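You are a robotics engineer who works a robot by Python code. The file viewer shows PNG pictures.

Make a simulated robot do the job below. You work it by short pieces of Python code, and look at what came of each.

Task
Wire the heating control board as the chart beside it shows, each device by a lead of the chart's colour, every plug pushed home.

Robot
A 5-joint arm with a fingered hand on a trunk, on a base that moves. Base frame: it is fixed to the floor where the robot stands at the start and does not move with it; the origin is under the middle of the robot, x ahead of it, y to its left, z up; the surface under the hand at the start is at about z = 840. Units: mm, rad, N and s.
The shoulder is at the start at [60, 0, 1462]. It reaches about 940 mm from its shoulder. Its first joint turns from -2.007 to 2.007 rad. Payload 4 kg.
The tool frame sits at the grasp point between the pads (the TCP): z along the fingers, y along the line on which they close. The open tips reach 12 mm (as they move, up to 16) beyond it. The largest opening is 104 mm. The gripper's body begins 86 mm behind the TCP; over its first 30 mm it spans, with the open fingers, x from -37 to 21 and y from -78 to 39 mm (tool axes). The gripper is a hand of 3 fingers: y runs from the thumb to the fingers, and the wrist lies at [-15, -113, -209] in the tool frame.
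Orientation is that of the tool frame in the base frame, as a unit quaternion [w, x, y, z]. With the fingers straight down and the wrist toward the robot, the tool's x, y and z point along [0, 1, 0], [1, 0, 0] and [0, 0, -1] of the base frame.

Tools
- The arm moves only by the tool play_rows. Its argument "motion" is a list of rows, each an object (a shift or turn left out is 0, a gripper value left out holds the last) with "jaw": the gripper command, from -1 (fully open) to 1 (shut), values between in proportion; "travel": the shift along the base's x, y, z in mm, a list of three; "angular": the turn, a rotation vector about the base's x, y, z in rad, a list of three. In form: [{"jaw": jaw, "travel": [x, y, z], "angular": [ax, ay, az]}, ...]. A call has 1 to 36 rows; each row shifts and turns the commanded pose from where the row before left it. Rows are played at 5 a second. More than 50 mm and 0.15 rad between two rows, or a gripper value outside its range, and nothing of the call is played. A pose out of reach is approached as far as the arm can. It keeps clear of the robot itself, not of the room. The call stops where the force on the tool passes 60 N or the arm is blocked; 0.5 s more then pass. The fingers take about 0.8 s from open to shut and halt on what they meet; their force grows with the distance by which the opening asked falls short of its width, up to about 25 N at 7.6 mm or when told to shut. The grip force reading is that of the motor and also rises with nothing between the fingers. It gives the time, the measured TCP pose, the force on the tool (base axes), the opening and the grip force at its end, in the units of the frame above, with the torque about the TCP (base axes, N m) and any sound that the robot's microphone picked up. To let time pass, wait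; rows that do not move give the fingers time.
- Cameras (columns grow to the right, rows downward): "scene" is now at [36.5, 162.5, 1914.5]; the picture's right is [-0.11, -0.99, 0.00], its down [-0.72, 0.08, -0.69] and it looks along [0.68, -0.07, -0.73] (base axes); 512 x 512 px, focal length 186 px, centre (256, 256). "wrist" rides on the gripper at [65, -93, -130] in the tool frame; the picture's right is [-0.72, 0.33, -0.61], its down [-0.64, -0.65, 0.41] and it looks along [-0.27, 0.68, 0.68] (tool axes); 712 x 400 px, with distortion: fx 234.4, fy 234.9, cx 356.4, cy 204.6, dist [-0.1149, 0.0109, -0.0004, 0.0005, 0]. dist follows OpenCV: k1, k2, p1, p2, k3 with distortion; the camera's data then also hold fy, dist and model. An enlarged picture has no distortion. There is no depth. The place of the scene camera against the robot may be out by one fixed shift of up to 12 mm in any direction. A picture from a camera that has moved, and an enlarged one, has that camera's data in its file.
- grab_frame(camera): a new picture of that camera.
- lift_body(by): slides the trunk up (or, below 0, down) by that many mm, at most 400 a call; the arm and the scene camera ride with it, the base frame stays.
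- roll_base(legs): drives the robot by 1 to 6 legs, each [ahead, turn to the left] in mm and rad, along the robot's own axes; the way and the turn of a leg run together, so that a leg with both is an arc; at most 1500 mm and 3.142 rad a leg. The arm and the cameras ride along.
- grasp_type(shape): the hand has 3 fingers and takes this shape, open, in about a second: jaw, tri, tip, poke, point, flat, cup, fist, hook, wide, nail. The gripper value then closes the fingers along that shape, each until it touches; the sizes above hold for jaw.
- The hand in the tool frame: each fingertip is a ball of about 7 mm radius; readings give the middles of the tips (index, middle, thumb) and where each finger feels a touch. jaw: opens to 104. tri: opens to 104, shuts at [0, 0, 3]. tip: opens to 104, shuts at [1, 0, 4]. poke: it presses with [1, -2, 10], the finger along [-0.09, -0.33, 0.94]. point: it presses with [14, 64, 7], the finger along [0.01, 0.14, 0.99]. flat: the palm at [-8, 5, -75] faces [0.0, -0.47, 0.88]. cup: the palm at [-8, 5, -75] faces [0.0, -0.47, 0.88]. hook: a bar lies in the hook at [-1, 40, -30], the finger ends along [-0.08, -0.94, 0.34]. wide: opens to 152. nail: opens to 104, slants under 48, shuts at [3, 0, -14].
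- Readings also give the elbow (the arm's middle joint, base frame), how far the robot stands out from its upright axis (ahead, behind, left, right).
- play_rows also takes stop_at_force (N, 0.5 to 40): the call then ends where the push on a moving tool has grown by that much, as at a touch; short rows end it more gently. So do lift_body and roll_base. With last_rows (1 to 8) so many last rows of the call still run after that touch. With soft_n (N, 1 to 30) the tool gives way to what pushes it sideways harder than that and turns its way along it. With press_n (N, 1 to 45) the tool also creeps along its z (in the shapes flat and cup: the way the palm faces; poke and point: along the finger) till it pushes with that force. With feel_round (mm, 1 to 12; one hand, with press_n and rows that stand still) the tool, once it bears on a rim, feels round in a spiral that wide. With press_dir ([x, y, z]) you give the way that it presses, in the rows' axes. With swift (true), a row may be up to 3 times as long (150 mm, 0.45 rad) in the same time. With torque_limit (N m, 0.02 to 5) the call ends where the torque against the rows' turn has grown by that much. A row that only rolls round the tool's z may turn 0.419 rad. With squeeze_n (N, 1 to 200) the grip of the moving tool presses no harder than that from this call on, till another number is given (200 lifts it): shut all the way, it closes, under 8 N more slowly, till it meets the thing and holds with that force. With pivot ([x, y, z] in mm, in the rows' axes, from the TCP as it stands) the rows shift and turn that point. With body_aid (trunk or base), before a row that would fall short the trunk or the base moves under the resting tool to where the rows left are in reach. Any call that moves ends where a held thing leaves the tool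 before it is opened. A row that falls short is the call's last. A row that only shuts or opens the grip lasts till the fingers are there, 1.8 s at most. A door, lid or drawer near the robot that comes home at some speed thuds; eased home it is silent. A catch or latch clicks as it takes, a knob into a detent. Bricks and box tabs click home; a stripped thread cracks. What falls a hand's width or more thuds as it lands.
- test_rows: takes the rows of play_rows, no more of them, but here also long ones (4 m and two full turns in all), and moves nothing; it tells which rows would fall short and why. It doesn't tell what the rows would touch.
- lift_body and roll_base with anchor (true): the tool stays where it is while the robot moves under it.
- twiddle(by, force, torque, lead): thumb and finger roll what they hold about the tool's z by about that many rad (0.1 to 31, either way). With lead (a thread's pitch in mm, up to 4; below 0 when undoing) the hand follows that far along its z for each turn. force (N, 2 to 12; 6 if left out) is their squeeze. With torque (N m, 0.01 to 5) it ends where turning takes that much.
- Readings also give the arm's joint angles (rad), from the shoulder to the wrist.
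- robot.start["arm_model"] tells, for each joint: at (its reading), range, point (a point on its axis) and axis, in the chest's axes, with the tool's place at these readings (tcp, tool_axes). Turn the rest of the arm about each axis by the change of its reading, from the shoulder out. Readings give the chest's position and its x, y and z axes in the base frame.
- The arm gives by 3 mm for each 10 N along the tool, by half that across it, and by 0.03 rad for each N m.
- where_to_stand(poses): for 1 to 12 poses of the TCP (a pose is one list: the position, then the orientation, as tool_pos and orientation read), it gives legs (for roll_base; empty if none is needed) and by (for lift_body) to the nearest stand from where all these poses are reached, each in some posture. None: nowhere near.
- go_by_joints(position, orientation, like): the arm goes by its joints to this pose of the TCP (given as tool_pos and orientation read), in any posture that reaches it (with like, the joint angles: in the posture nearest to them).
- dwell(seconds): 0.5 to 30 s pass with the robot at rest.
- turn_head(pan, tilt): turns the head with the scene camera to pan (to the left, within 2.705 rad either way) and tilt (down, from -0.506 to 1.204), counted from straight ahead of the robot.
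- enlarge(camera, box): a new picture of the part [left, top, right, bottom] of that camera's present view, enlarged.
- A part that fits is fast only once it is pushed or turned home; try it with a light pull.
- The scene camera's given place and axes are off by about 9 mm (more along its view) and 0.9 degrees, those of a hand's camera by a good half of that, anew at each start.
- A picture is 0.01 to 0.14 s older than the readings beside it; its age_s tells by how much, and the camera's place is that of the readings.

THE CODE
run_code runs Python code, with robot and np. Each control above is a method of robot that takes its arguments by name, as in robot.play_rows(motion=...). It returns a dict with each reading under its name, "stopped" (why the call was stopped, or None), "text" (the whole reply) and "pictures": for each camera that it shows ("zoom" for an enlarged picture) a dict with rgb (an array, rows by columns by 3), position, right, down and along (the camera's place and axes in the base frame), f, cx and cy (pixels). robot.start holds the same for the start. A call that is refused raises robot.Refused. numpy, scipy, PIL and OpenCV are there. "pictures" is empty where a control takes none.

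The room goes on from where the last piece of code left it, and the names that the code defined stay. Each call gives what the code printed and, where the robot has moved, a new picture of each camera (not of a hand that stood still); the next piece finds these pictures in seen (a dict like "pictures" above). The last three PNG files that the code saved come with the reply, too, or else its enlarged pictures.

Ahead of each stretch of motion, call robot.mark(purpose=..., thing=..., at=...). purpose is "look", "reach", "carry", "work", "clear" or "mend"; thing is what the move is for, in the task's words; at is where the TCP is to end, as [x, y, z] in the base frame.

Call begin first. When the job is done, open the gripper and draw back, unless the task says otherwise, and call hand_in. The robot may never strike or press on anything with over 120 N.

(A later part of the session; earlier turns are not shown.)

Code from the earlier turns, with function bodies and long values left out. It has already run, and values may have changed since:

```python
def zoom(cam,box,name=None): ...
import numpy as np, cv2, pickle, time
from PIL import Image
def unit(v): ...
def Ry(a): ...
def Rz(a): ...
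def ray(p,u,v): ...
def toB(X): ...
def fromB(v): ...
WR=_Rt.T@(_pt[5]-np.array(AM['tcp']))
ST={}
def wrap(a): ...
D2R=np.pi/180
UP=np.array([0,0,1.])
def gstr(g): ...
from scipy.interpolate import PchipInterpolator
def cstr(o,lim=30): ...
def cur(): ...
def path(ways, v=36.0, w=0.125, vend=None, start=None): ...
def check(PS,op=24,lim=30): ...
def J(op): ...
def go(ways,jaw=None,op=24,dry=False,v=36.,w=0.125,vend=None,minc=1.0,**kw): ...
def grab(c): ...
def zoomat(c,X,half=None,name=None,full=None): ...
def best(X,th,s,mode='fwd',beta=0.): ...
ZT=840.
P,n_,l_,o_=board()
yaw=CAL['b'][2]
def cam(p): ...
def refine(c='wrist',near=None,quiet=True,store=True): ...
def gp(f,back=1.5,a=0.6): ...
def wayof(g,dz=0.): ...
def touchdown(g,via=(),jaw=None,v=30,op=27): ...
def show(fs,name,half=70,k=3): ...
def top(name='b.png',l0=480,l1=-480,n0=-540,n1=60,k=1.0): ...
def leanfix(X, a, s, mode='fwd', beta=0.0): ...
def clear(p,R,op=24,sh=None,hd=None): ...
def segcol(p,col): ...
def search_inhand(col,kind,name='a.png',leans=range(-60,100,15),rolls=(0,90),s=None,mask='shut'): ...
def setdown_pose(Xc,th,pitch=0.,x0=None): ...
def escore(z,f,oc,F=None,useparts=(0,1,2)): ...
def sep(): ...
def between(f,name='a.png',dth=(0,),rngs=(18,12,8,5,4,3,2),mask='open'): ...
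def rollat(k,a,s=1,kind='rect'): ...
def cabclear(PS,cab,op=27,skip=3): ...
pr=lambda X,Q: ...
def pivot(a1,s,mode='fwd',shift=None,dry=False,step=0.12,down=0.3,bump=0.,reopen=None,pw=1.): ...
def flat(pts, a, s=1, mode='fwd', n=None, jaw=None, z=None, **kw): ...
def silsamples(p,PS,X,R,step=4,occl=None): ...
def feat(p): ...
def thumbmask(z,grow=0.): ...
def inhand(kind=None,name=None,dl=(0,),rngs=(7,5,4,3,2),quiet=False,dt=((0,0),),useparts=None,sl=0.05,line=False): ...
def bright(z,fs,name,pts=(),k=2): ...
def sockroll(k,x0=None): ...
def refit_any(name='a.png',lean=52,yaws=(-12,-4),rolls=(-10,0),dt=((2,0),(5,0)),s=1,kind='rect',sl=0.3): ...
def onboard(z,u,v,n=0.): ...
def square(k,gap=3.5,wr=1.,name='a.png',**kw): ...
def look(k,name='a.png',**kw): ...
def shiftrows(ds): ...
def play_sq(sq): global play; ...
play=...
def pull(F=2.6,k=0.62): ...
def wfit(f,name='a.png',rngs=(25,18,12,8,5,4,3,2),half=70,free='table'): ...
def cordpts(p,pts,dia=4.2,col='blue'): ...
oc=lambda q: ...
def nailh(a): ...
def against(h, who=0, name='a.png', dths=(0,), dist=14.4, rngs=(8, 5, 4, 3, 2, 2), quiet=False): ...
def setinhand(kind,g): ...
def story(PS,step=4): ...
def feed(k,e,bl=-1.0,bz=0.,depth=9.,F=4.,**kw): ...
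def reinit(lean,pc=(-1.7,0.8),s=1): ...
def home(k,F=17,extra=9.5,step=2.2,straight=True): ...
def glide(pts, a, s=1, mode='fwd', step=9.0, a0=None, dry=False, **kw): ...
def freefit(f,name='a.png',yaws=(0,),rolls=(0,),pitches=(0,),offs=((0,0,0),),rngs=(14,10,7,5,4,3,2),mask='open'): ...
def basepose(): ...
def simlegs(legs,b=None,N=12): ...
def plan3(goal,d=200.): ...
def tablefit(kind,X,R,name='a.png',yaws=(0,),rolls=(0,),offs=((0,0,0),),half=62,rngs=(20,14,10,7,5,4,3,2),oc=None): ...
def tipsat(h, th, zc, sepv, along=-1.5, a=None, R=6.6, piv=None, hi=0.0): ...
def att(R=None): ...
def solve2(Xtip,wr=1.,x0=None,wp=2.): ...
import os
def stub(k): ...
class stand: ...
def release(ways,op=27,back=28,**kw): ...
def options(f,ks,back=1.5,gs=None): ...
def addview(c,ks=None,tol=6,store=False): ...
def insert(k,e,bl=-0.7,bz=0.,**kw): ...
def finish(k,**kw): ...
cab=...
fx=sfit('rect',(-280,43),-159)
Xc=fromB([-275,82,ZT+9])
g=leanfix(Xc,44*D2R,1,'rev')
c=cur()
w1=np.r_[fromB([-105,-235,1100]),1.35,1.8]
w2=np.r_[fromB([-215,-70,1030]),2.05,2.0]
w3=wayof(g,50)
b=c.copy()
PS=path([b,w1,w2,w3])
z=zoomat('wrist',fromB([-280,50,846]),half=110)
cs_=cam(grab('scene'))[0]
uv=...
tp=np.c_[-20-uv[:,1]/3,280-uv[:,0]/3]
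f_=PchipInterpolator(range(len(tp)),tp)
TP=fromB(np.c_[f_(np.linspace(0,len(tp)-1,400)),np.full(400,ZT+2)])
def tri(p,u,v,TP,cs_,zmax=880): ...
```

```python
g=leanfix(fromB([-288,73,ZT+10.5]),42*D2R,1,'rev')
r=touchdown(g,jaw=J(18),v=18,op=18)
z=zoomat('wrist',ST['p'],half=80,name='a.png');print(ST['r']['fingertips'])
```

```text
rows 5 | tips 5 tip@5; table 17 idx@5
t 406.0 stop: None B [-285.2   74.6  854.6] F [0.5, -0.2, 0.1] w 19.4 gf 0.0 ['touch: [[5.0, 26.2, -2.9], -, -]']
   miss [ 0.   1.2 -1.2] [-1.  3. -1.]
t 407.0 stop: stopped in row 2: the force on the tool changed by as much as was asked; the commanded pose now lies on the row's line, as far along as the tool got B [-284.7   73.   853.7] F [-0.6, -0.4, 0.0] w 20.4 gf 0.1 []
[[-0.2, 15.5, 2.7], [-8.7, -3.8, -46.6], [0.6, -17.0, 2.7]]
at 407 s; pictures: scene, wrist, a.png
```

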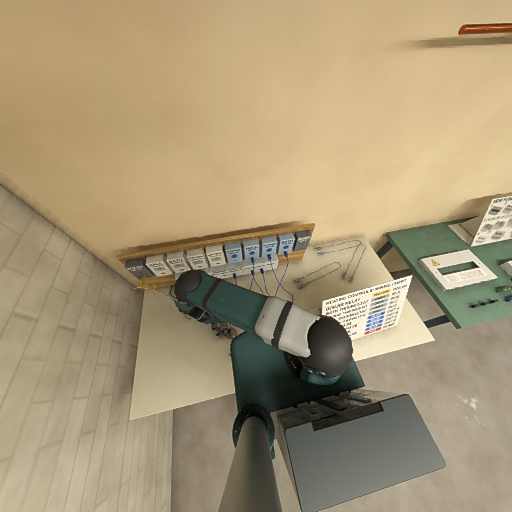

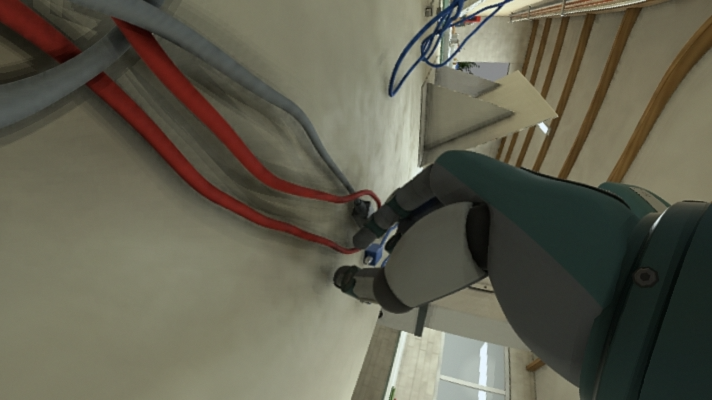

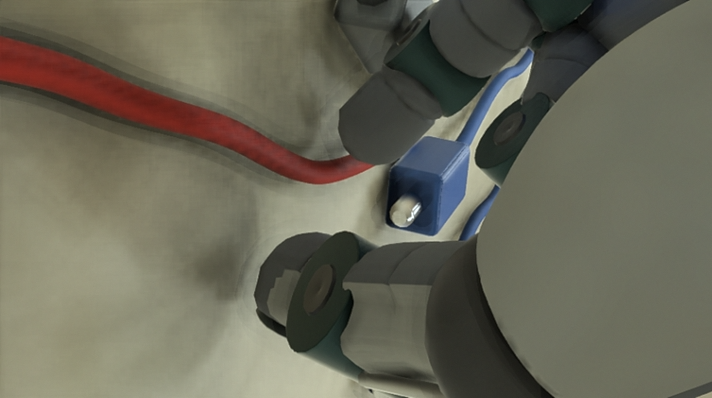

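```python
r=play(shiftrows([l_*3-UP*0.5,l_*3-UP*2,l_*3-UP*3.5,l_*3-UP*5]),stop_at_force=2.5)
r=play([{'jaw':1.0},{}],squeeze_n=200)
z=zoomat('wrist',ST['p'],half=80,name='a.png');print(ST['r']['fingertips'])
```

```text
t 408.3 stop: stopped in row 4: the force on the tool changed by as much as was asked; the commanded pose now lies on the row's line, as far along as the tool got B [-284.3   77.2  852.3] F [-0.7, -0.6, 0.3] w 17.5 gf 0.2 []
t 410.4 stop: None B [-284.3   77.2  852.3] F [0.0, 0.6, 0.2] w 0.0 gf 24.8 ['mean force: [-0.09, -0.16, 0.5]']
[[4.2, -10.4, -1.0], [-8.7, -1.6, -51.2], [-6.2, 4.2, 0.5]]
at 411 s; pictures: scene, wrist, a.png
```

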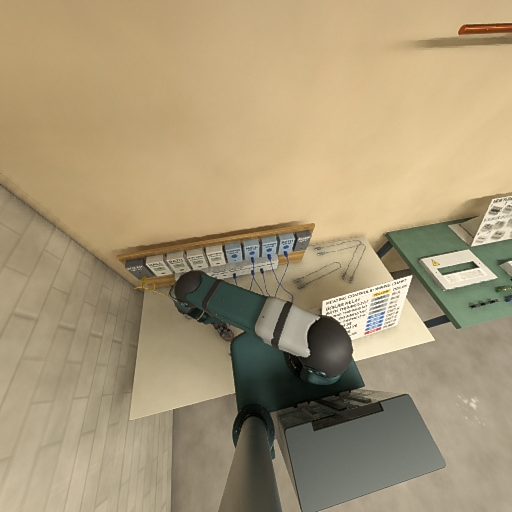

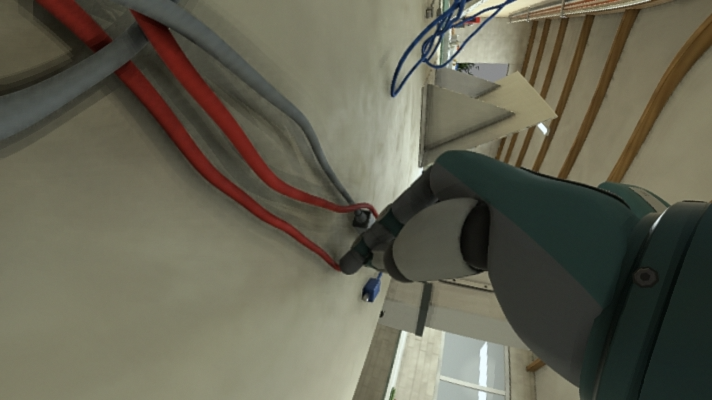

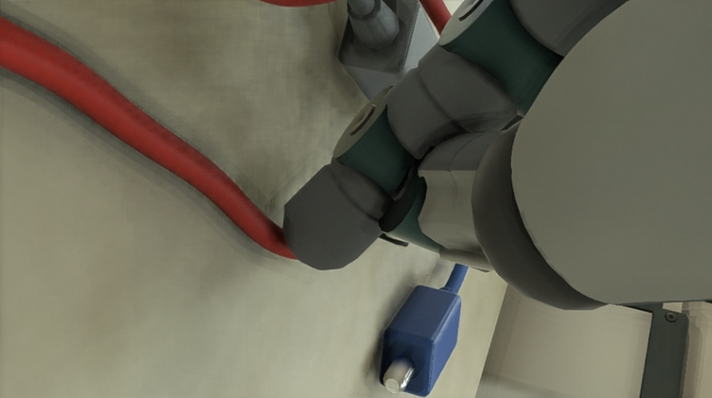

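```python
z=zoomat('wrist',fromB([-283,45,848]),half=45,name='a.png')
im=top('b.png',l0=200,l1=-20,n0=-360,n1=-140,k=4)
```

```text
at 413 s; pictures: a.png, b.png
```

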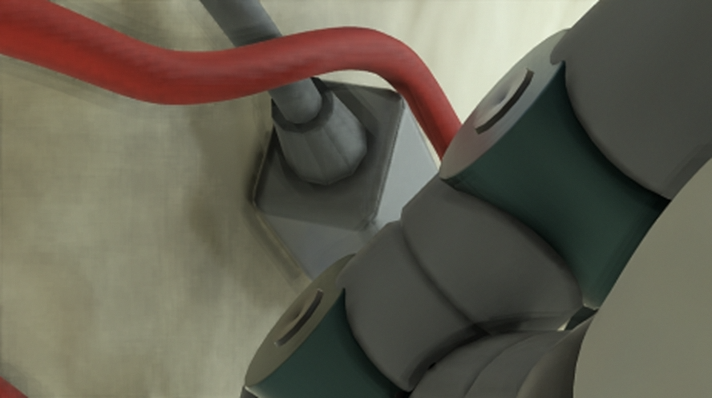

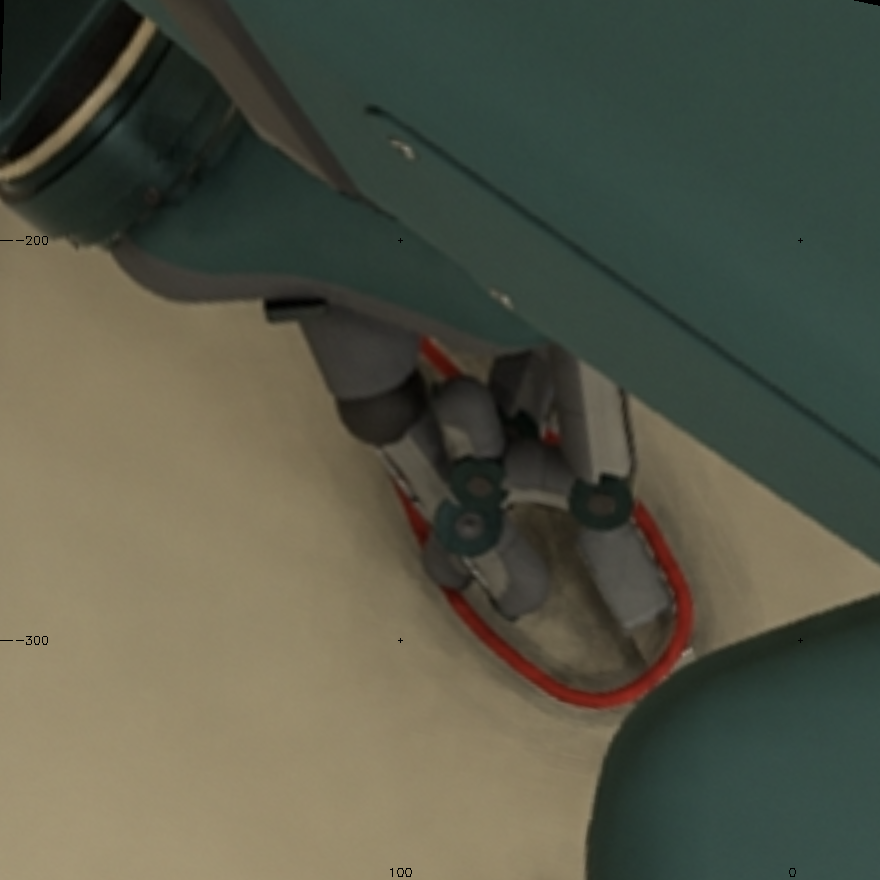

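```python
robot.mark(purpose='carry',thing='red cord off the grey plug',at=[float(x) for x in ST['p']+l_*50-n_*10])
ds=[l_*d-n_*d*0.25-UP*min(2.2,0.4*d+0.5) for d in (3,9,17,26,35,43,48)]
r=play(shiftrows(ds))
z=zoomat('wrist',fromB([-290,70,848]),half=90,name='a.png')
im=top('b.png',l0=260,l1=-20,n0=-380,n1=-100,k=3)
```

```text
t 414.9 stop: None B [-297.9  124.8  849.8] F [1.6, -0.8, 2.5] w 0.0 gf 24.8 []
at 416 s; pictures: scene, wrist, a.png, b.png
```

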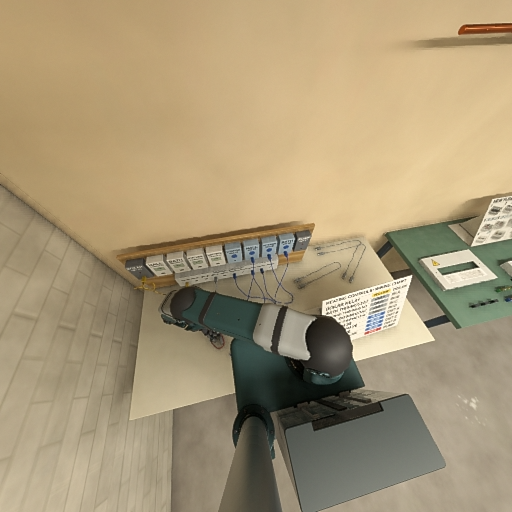

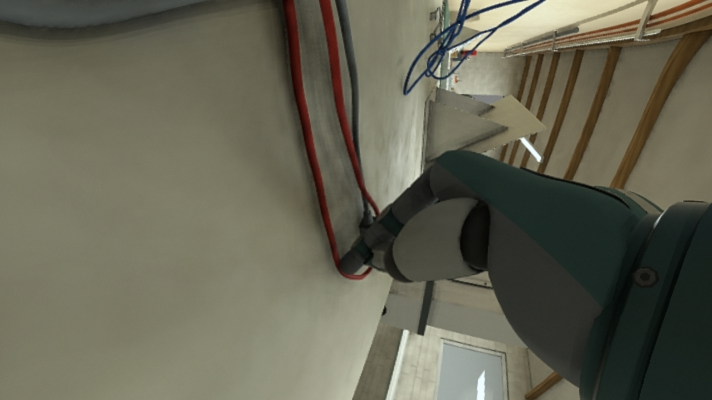

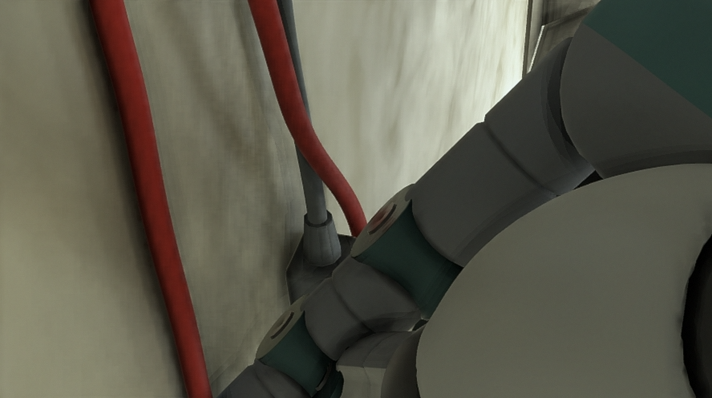

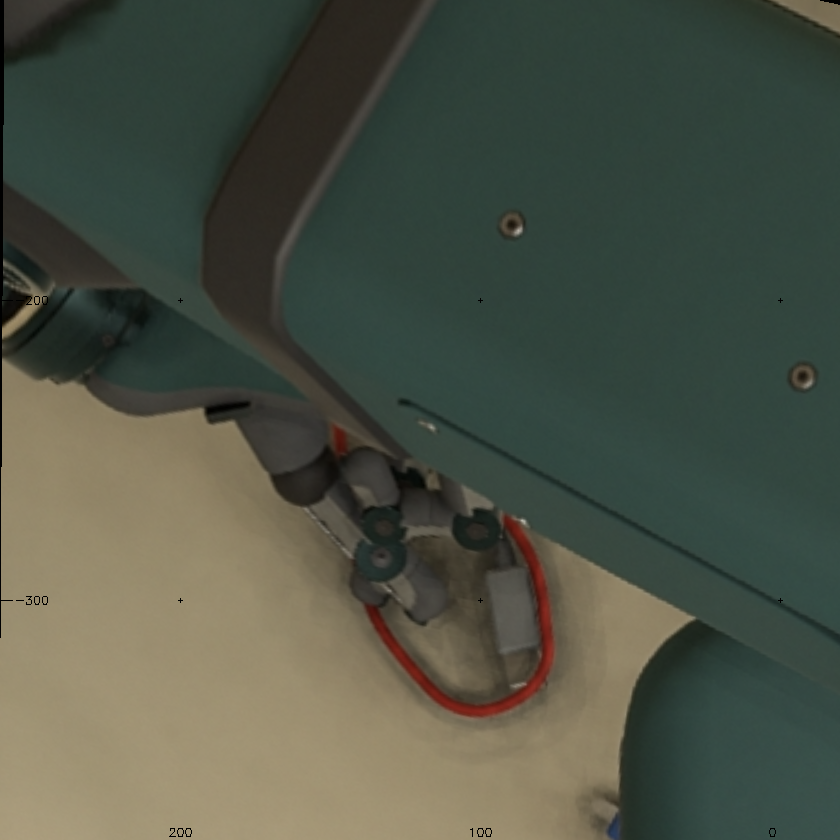

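```python
robot.mark(purpose='mend',thing='pinch the red cord to lift it off the grey plug',at=[float(x) for x in ST['p']+l_*13])
rows=shiftrows([UP*6+l_*1,UP*11+l_*7,UP*11+l_*13-n_*3])
rows[1]['jaw']=J(14)
r=play(rows+[{}]);print(ST['r']['fingertips'])
z=zoomat('wrist',ST['p'],half=80,name='a.png')
im=top('b.png',l0=260,l1=-20,n0=-380,n1=-100,k=3)
```

```text
t 416.8 stop: None B [-300.   137.9  860.9] F [-0.1, 0.1, -0.1] w 12.8 gf 0.1 []
[[0.0, 13.5, 3.0], [-8.6, -2.9, -48.1], [-0.9, -14.9, 2.4]]
at 417 s; pictures: scene, wrist, a.png, b.png
```

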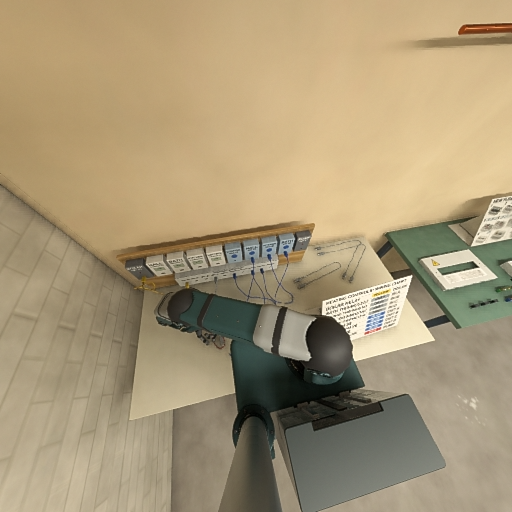

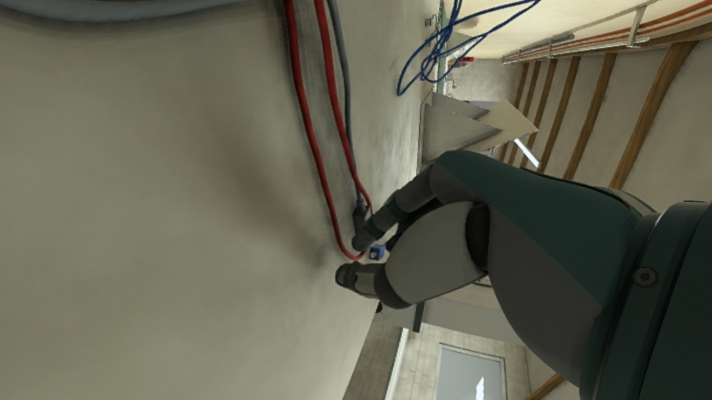

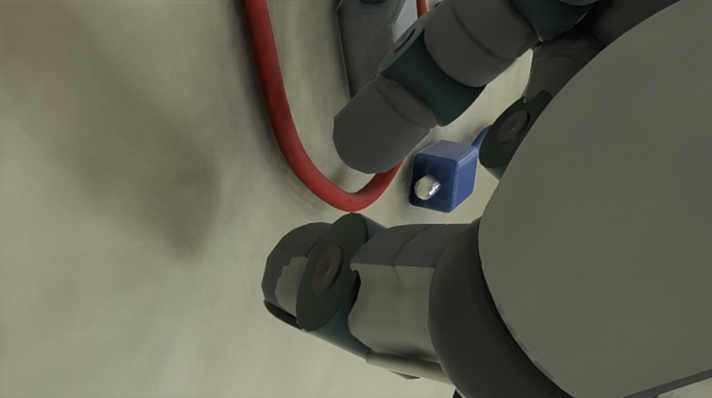

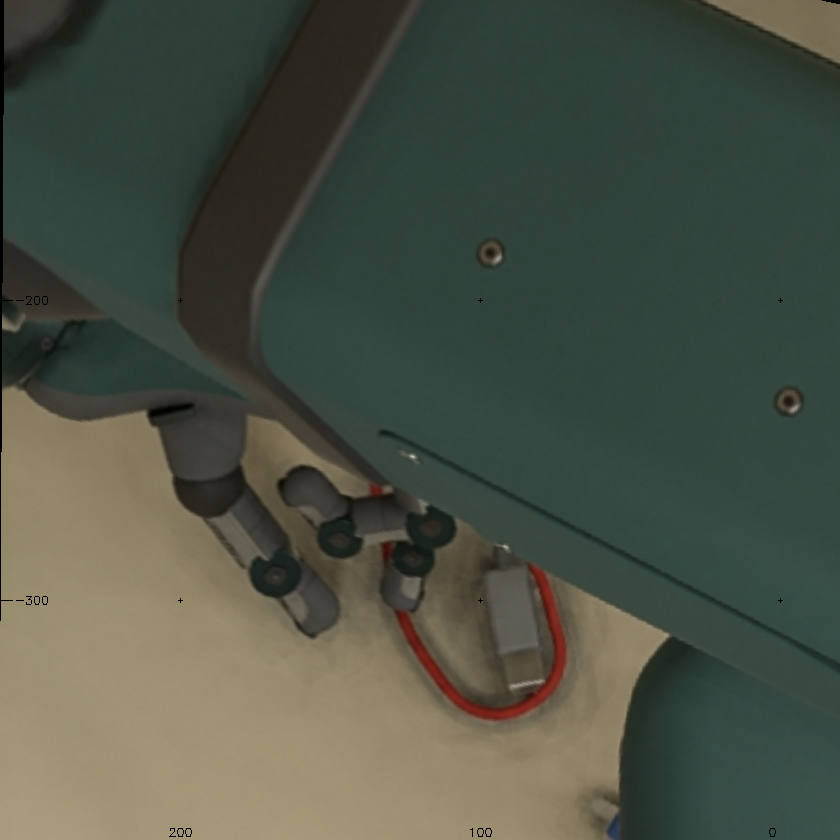

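```python
g=leanfix(fromB([-306,125.5,ZT+10.5]),42*D2R,1,'rev')
go([wayof(g,5),wayof(g,1)],v=12,vend=3,op=13)
r=play([{'travel':[0,0,-1.3]}]*6,stop_at_force=4.5)
z=zoomat('wrist',ST['p'],half=60,name='b.png')
r=play([{'jaw':J(6)},{'jaw':J(0.6)},{},{}],squeeze_n=8);print(ST['r']['fingertips'],ST['r']['touch'])
z=zoomat('wrist',ST['p'],half=60,name='a.png')
```

```text
rows 4 | tips 4 tip@4; table 15 idx@4
t 417.9 stop: None B [-304.   127.1  853.7] F [-0.6, 0.0, 0.1] w 13.1 gf 0.0 []
   miss [0.1 0.4 0.5] [-1.  1. -1.]
t 419.3 stop: stopped in row 5: the force on the tool changed by as much as was asked; the commanded pose now lies on the row's line, as far along as the tool got B [-303.   125.6  850.6] F [-0.2, 0.3, 1.9] w 15.9 gf 0.1 ['touch: [[2.9, 15.4, 11.8], -, -]']
t 420.6 stop: None B [-303.2  125.4  850.9] F [-0.7, -0.8, 1.5] w 0.0 gf 7.4 ['mean force: [0.28, -1.14, 2.89]', 'touch: [[3.6, 5.0, 9.3], -, -]']
[[2.0, 3.2, 3.7], [-9.4, -3.9, -49.8], [-0.3, -5.8, 3.4]] [[3.6, 5.0, 9.3], None, None]
at 421 s; pictures: scene, wrist, b.png, a.png
```

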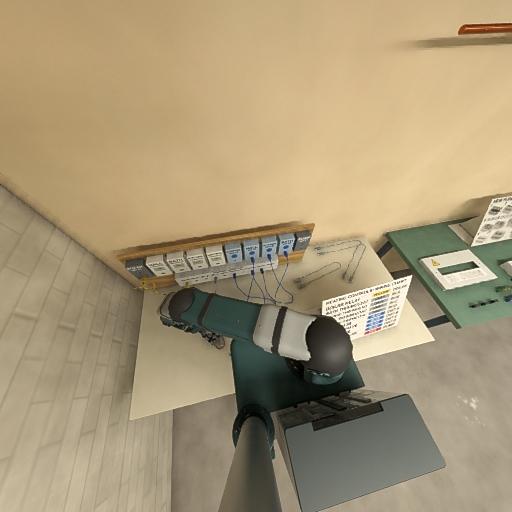

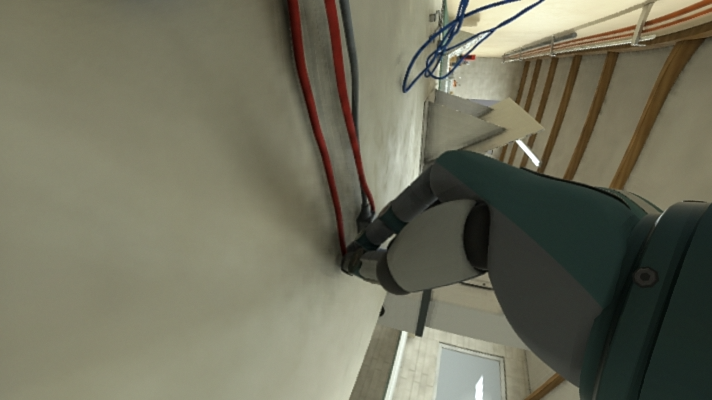

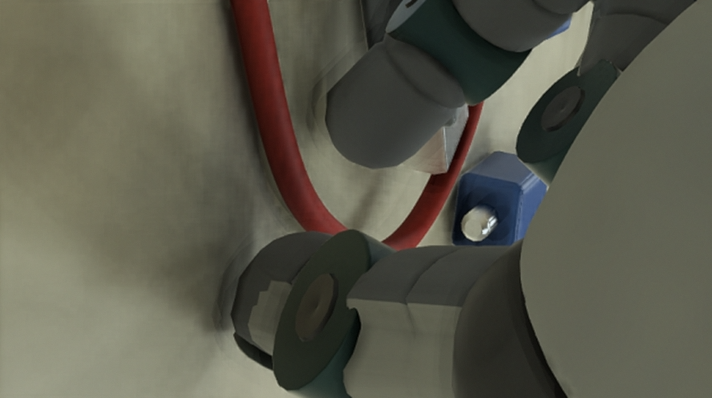

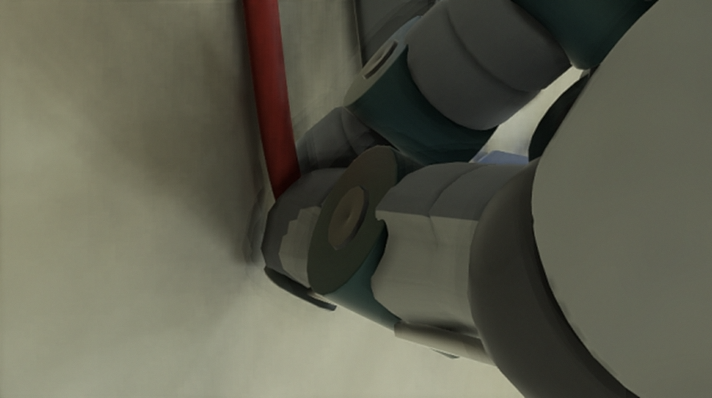

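```python
robot.mark(purpose='carry',thing='red cord off the grey plug',at=[float(x) for x in ST['p']+UP*50])
r=play(shiftrows([UP*4,UP*11,UP*19]));print(ST['r']['fingertips'],ST['r']['touch'])
z=zoomat('wrist',ST['p'],half=80,name='a.png')
```

```text
t 421.7 stop: None B [-303.8  126.5  869. ] F [-0.1, -0.1, -0.3] w 0.0 gf 7.5 []
Traceback (most recent call last):
  File "code235", line 2, in <module>
    r=play(shiftrows([UP*4,UP*11,UP*19]));print(ST['r']['fingertips'],ST['r']['touch'])
                                                                      ~~~~~~~^^^^^^^^^
KeyError: 'touch'
at 422 s; pictures: scene, wrist
```

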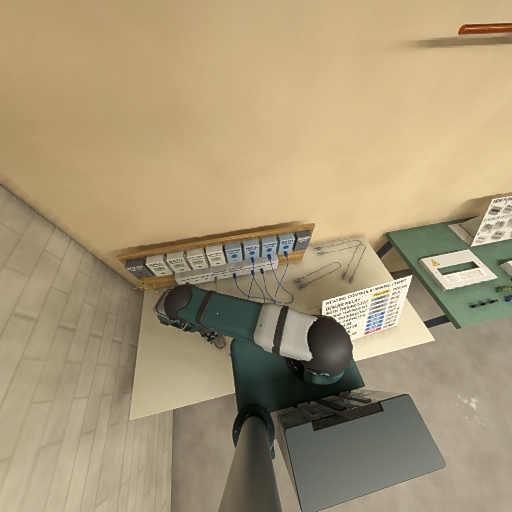

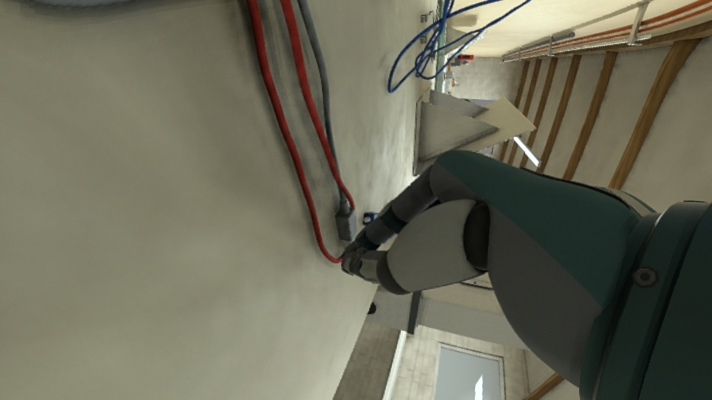

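```python
print(ST['r']['fingertips'])
z=zoomat('wrist',ST['p']-UP*12,half=70,name='a.png')
im=top('b.png',l0=260,l1=-20,n0=-380,n1=-100,k=3)
print(robot.start['text'][:1500] if 'text' in robot.start else robot.start.keys())
```

```text
[[1.6, 3.3, 4.0], [-8.7, -3.1, -55.7], [-0.3, -5.8, 3.4]]
time_s: 0.0
tool_pos: [346.0, 26.5, 1020.7]
orientation: [0.154, 0.687, 0.686, 0.185]
contact_force: [0.0, -0.1, -1.1]
torque: [0.0, 0.05, -0.03]
grip_width: 103.6
gripper_force: 0.0
shape: jaw
fingertips: [[6.2, 57.8, 3.1], [-11.0, 58.6, 4.3], [0.0, -58.8, 1.7]]
joint angles: [-0.03, 1.621, 0.0, 2.398, 0.0, -2.011, 0.047]
elbow: [395.6, 11.1, 1408.3]
trunk travel left (down, up): [-975.0, 15.0]
robot x, y, heading: [1.5, 0.9, 0.001]
stands out: [468.0, 286.0, 326.0, 326.0]
chest position: [-0.6, -0.0, 1461.4]
chest axes: [[1.0, 0.0, 0.0], [0.0, 1.0, -0.0001], [0.0, 0.0001, 1.0]]
head pan, tilt: [-0.11, 0.813]
at 422 s; pictures: a.png, b.png
```

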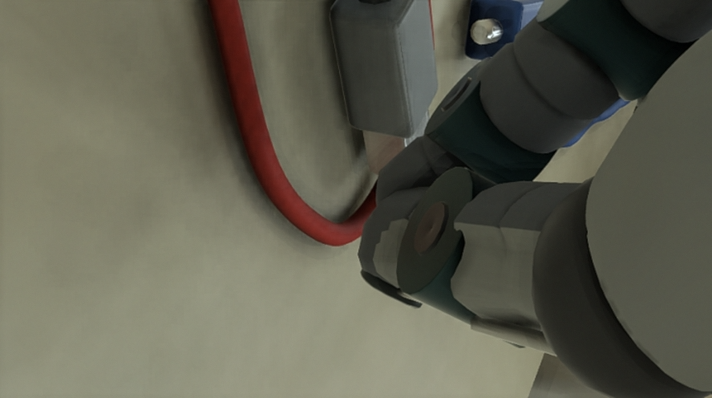

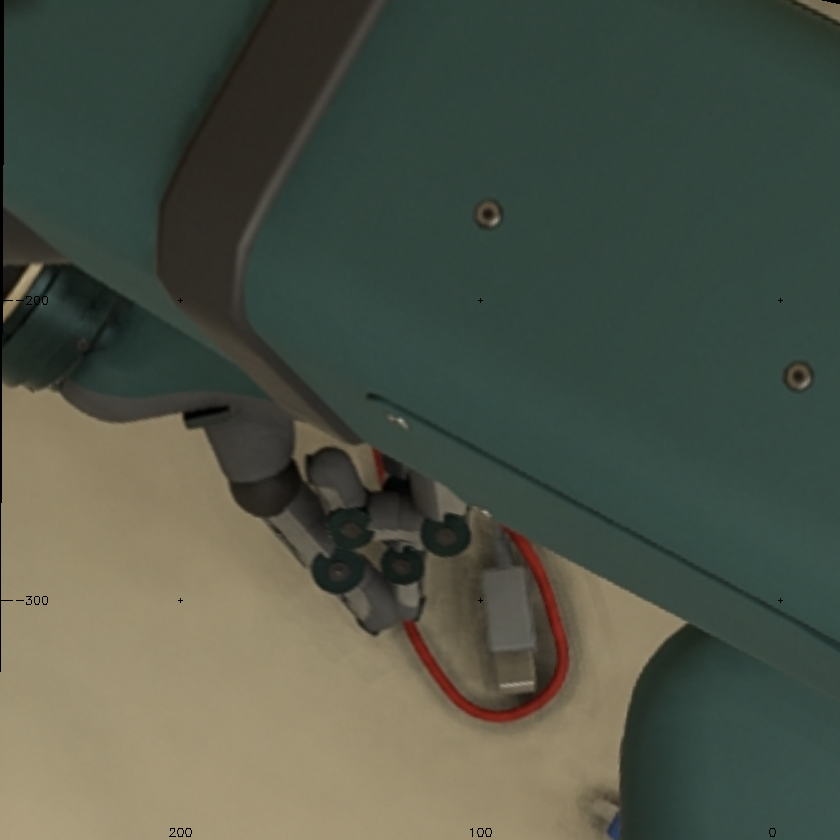

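```python
g=leanfix(fromB([-308,68,ZT+32]),42*D2R,1,'rev')
robot.mark(purpose='mend',thing='raised side of the red cord',at=[float(x) for x in g['p']])
go([wayof(g)],jaw=J(13),v=18,op=13)
z=zoomat('wrist',fromB([-305,80,848]),half=60,name='a.png')
im=top('b.png',l0=260,l1=-20,n0=-380,n1=-100,k=3)
```

```text
rows 6 | tips 20 tip@1
t 423.4 stop: None B [-306.1   67.8  875.1] F [0.3, 0.1, 0.2] w 12.9 gf 0.2 []
   miss [-0.4 -0.3  0.6] [ 4.  4. -2.]
at 423 s; pictures: scene, wrist, a.png, b.png
```

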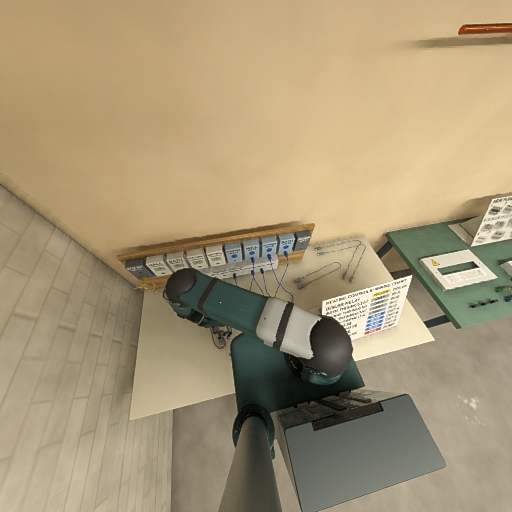

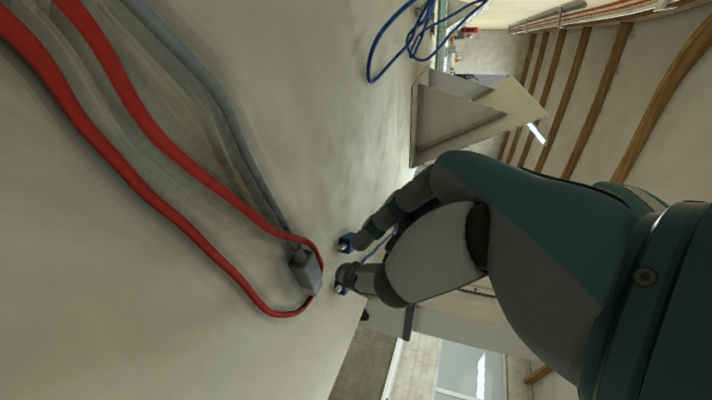

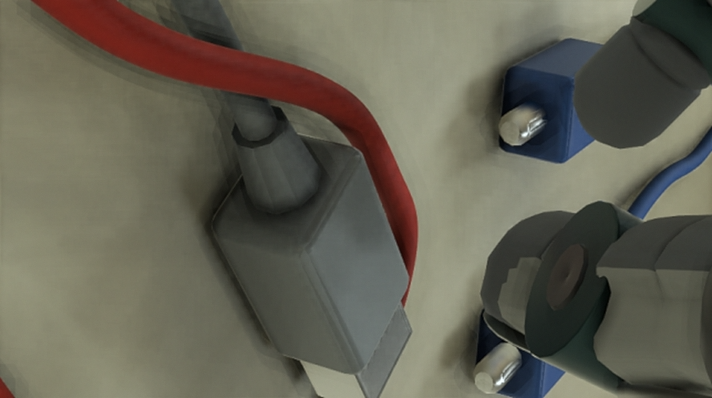

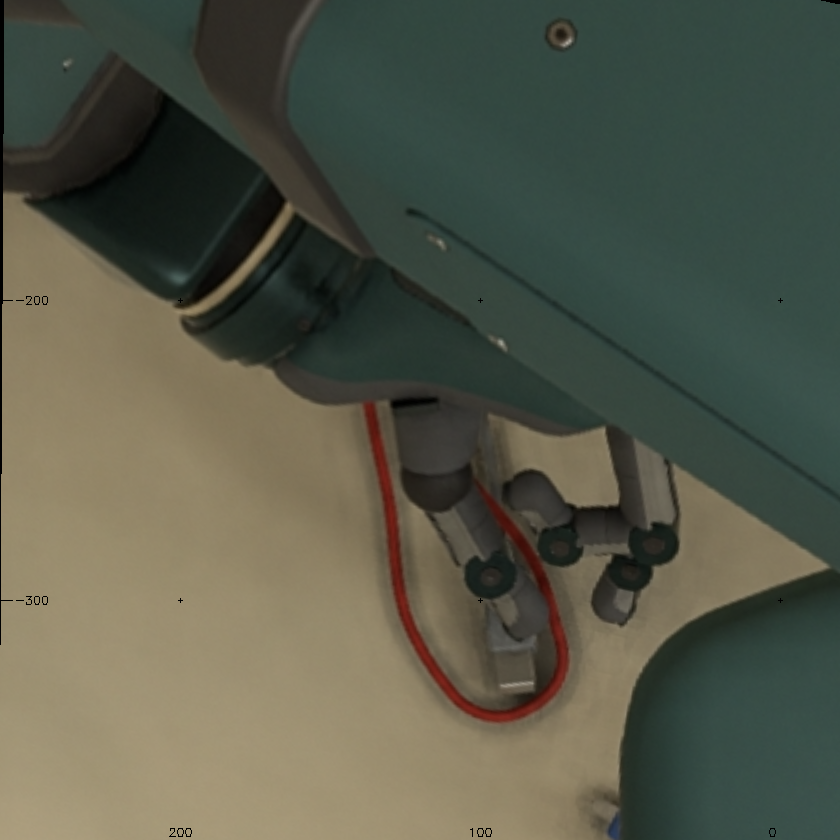

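```python
cs_=cam(grab('scene'))[0]
uv=np.array([(475,485),(505,522),(530,555),(546,590),(557,630),(564,660),(556,690),(530,711),(500,717),(465,707),(435,675),(408,625),(395,575)],float)
tp=np.c_[-100-uv[:,1]/3,260-uv[:,0]/3]
f_=PchipInterpolator(range(len(tp)),tp);TP=fromB(np.c_[f_(np.linspace(0,len(tp)-1,500)),np.full(500,ZT)])
fx2=dict(fx);fx2['X']=fromB([-303,90,ZT+6.4]);fx2['R']=Rz(yaw-175*D2R);hx=wfit(fx2,'a.png',half=45)
for u,v in [(200,62),(260,76),(310,92),(350,118),(380,165),(402,215)]:
    bb=tri(z,u,v,TP,cs_,862);print((u,v),None if bb is None else (round(bb[0],1),np.round(toB(bb[1]),1)))
z2=zoomat('wrist',fromB([-325,100,845]),half=50,name='b.png')
```

```text
[-306.1   89.5  846.4] heading -173.7 good 0.63
(200, 62) (np.float64(0.5), array([-279.9,   87.3,  836. ]))
(260, 76) (np.float64(0.0), array([-283.3,   84.4,  841.2]))
(310, 92) (np.float64(0.0), array([-286. ,   82.7,  846.3]))
(350, 118) (np.float64(0.0), array([-293.4,   78.9,  847.8]))
(380, 165) (np.float64(0.1), array([-305.7,   74.9,  847.3]))
(402, 215) (np.float64(0.0), array([-319.4,   71.4,  846.1]))
at 423 s; pictures: a.png, b.png
```

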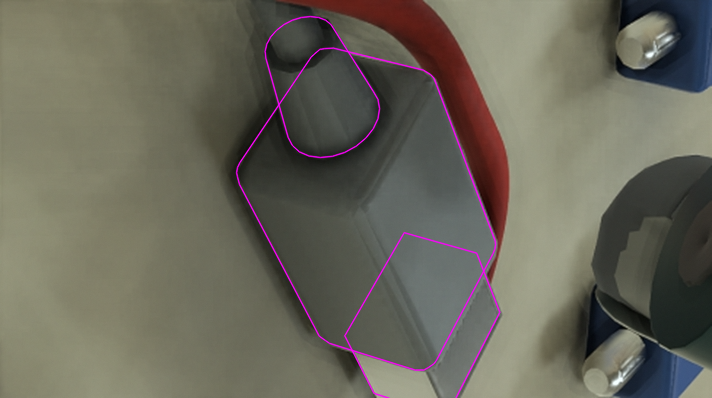

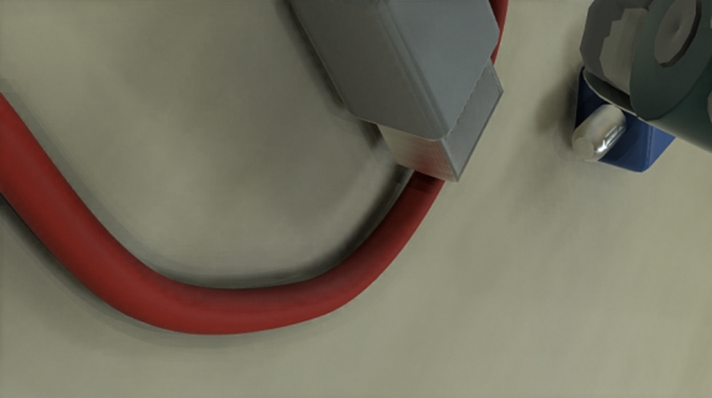

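```python
def thumbway(n,l,h,a,who=2):
    ft=np.array(ST['r']['fingertips'])[who];T=fromB([n,l,ZT+h]);X=T.copy()
    for _ in range(3):
        g=leanfix(X,a*D2R,1,'rev');X=X+T-(g['p']+g['R']@ft)
    return wayof(g)
W=[thumbway(-313,75.5,24,22),thumbway(-313,77,18,22),thumbway(-313.5,83,14.5,22),thumbway(-314,87,12,22)]
r=go(W,v=9,vend=3,op=13,stop_at_force=5)
z=zoomat('wrist',ST['p'],half=60,name='a.png')
im=top('b.png',l0=260,l1=-20,n0=-380,n1=-100,k=3)
print(np.round(toB(ST['p']+np.array(ST['r']['fingertips'])@ST['R'].T),1))
```

```text
rows 8 | tips 4 tip@8; table 20 idx@8
t 425.5 stop: None B [-313.4   72.5  853.8] F [-1.2, -0.2, -0.2] w 12.9 gf 0.1 []
   miss [ 0.7 -0.1 -1. ] [-3. -2. -5.]
[[-315.2   59.5  849.8]
 [-303.2   75.8  901.3]
 [-313.3   86.8  850.9]]
at 426 s; pictures: scene, wrist, a.png, b.png
```

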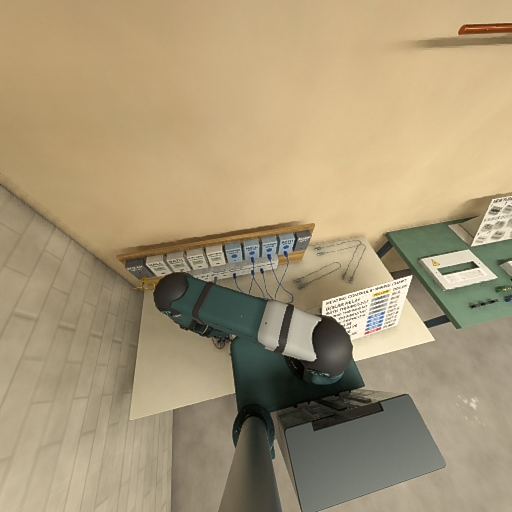

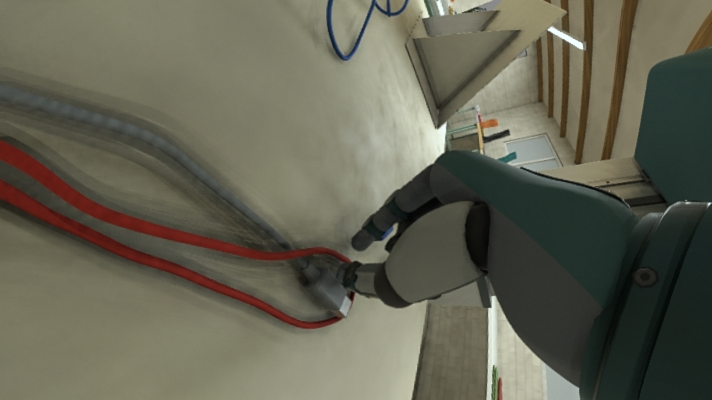

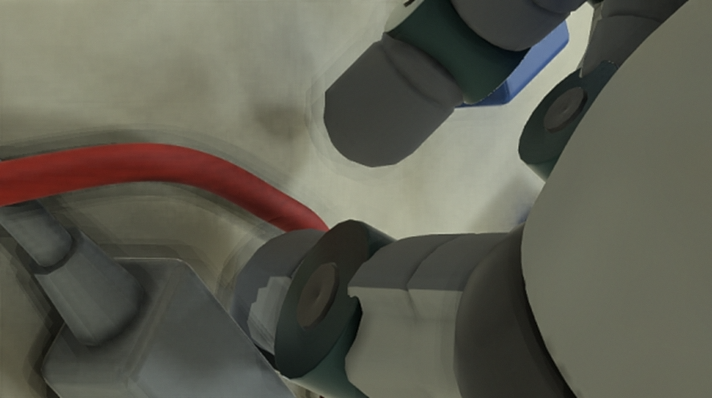

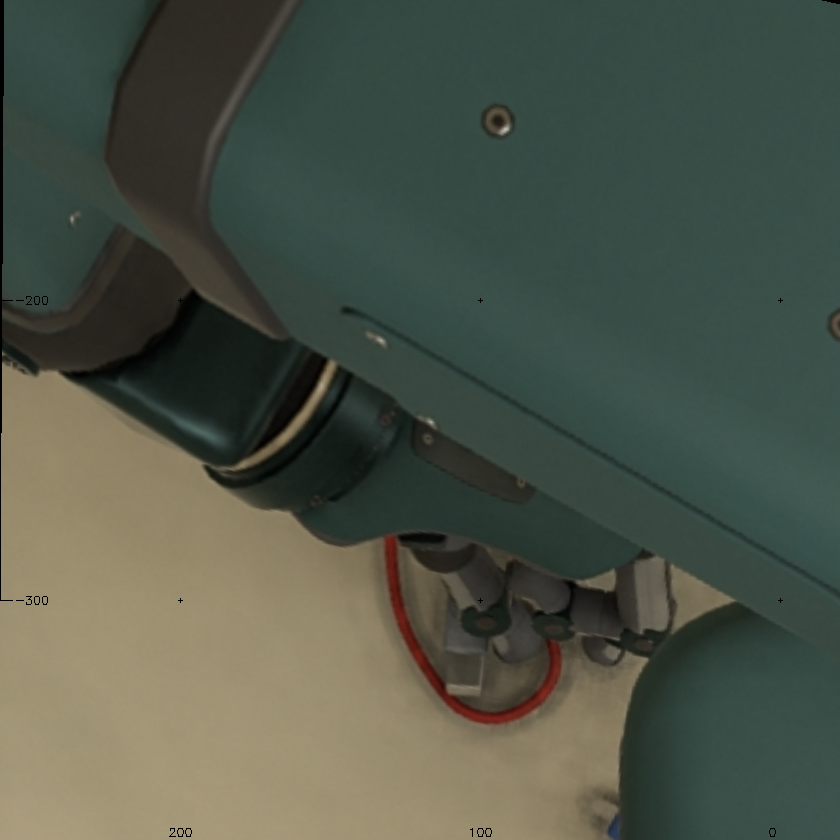

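```python
d=n_*7+l_*2.5
r=play(shiftrows([d*0.6-UP*0.5,d-UP*2,d-UP*3.5,d-UP*5,d-UP*6.5,d-UP*8,d-UP*9.5]),stop_at_force=9)
print(np.round(toB(ST['p']+np.array(ST['r']['fingertips'])@ST['R'].T),1))
z=zoomat('wrist',ST['p'],half=60,name='b.png')
r=play([{'jaw':J(6)},{'jaw':J(0.3)},{},{}],squeeze_n=10);print(ST['r']['fingertips'])
print(np.round(toB(ST['p']+np.array(ST['r']['fingertips'])@ST['R'].T),1))
z=zoomat('wrist',ST['p'],half=60,name='a.png')
```

```text
t 427.3 stop: stopped in row 6: the force on the tool changed by as much as was asked; the commanded pose now lies on the row's line, as far along as the tool got B [-306.1   75.4  853.7] F [0.6, -0.4, 2.9] w 10.9 gf 0.0 ['touch: [[3.8, 16.3, 13.3], -, -]']
[[-308.2   62.5  848.6]
 [-296.    78.4  900.6]
 [-306.2   90.4  851. ]]
t 428.8 stop: None B [-305.9   75.5  853.4] F [0.6, 0.4, 1.4] w 0.0 gf 9.9 ['mean force: [0.55, 0.12, 2.8]']
[[1.4, 1.3, 3.1], [-9.0, -3.7, -48.0], [-1.3, -6.3, 3.6]]
[[-306.2   74.2  849.9]
 [-296.3   78.4  901.2]
 [-308.2   82.   850.4]]
at 429 s; pictures: scene, wrist, b.png, a.png
```

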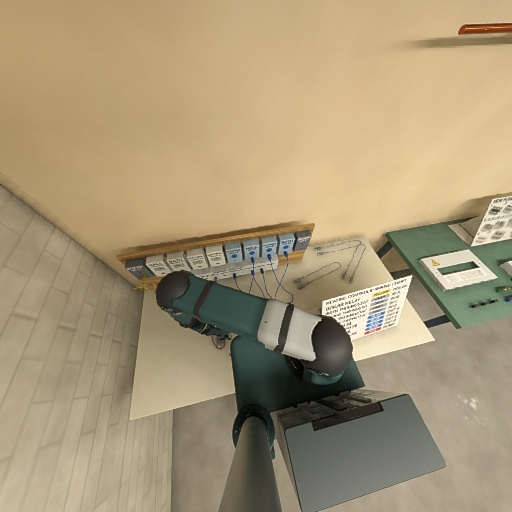

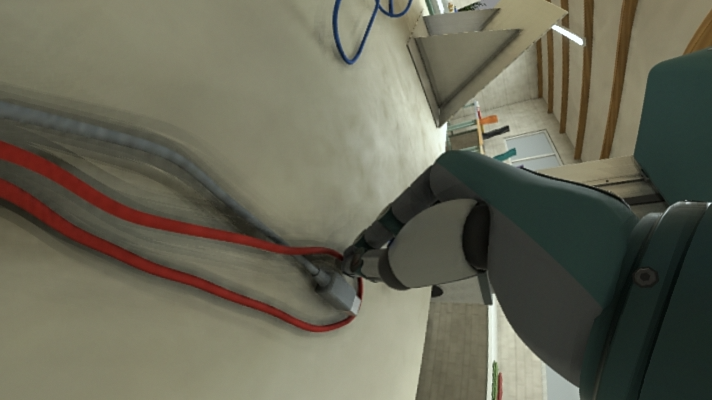

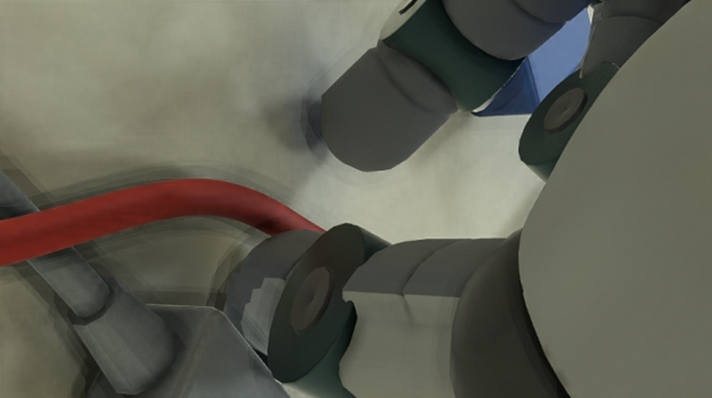

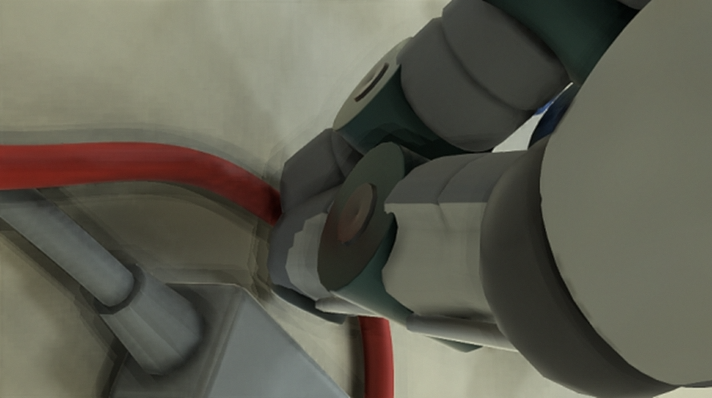

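```python
r=play(shiftrows([UP*4,UP*10,UP*17]));print(ST['r']['fingertips'])
z=zoomat('wrist',ST['p']-UP*10,half=70,name='a.png')
```

```text
t 430.1 stop: None B [-306.5   75.4  868.9] F [-0.3, 1.5, -0.2] w 0.0 gf 9.7 []
[[1.8, 1.8, 4.2], [-8.6, -3.2, -56.1], [-1.6, -6.7, 3.2]]
at 430 s; pictures: scene, wrist, a.png
```

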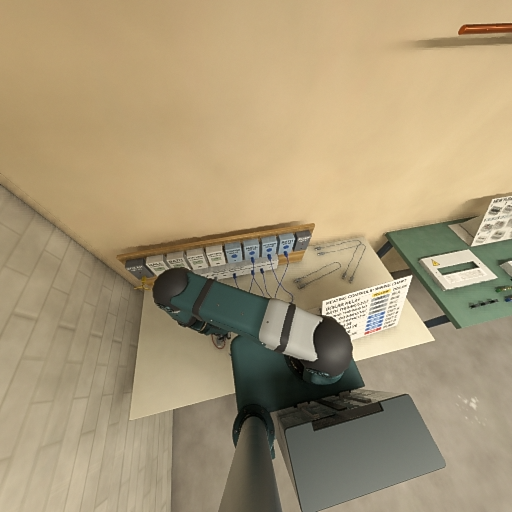

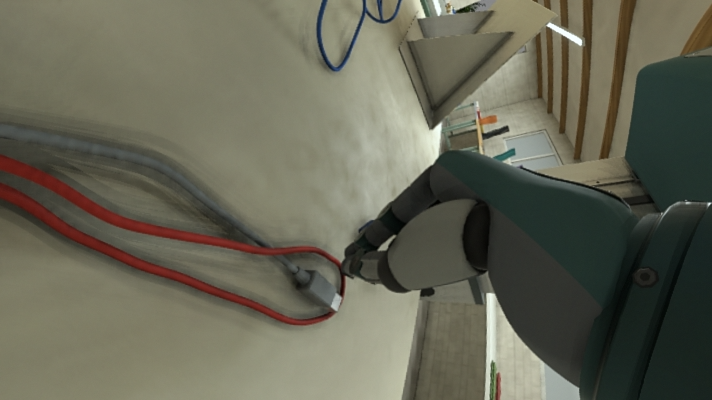

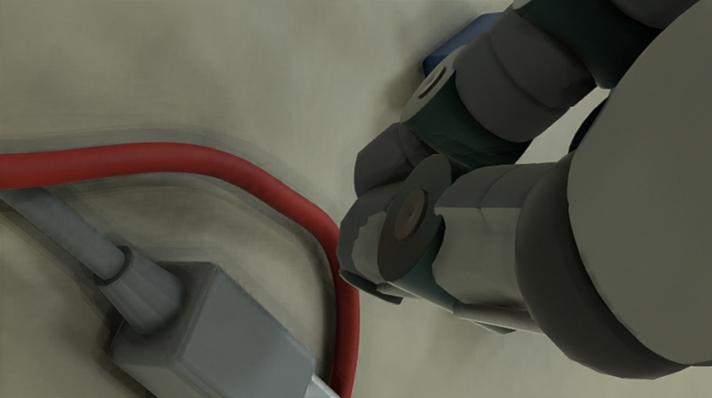

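```python
z=zoom('wrist',[40,110,360,290]);g_=np.percentile(z['rgb'],90)
im=np.clip(235*(z['rgb']/g_)**1.0,0,255).astype(np.uint8);Image.fromarray(cv2.resize(im,None,fx=2,fy=2,interpolation=cv2.INTER_CUBIC)).save('a.png')
print(np.round(toB(cam(z)[0])))
print(sorted(os.listdir('pics'))[-12:])
im=top('b.png',l0=300,l1=0,n0=-360,n1=-20,k=2.5)
```

```text
[-189.  154.  962.]
['994_zoom.json', '994_zoom.png', '995_zoom.json', '995_zoom.png', '996_zoom.json', '996_zoom.png', '997_zoom.json', '997_zoom.png', '998_zoom.json', '998_zoom.png', '999_zoom.json', '999_zoom.png']
at 431 s; pictures: a.png, b.png
```

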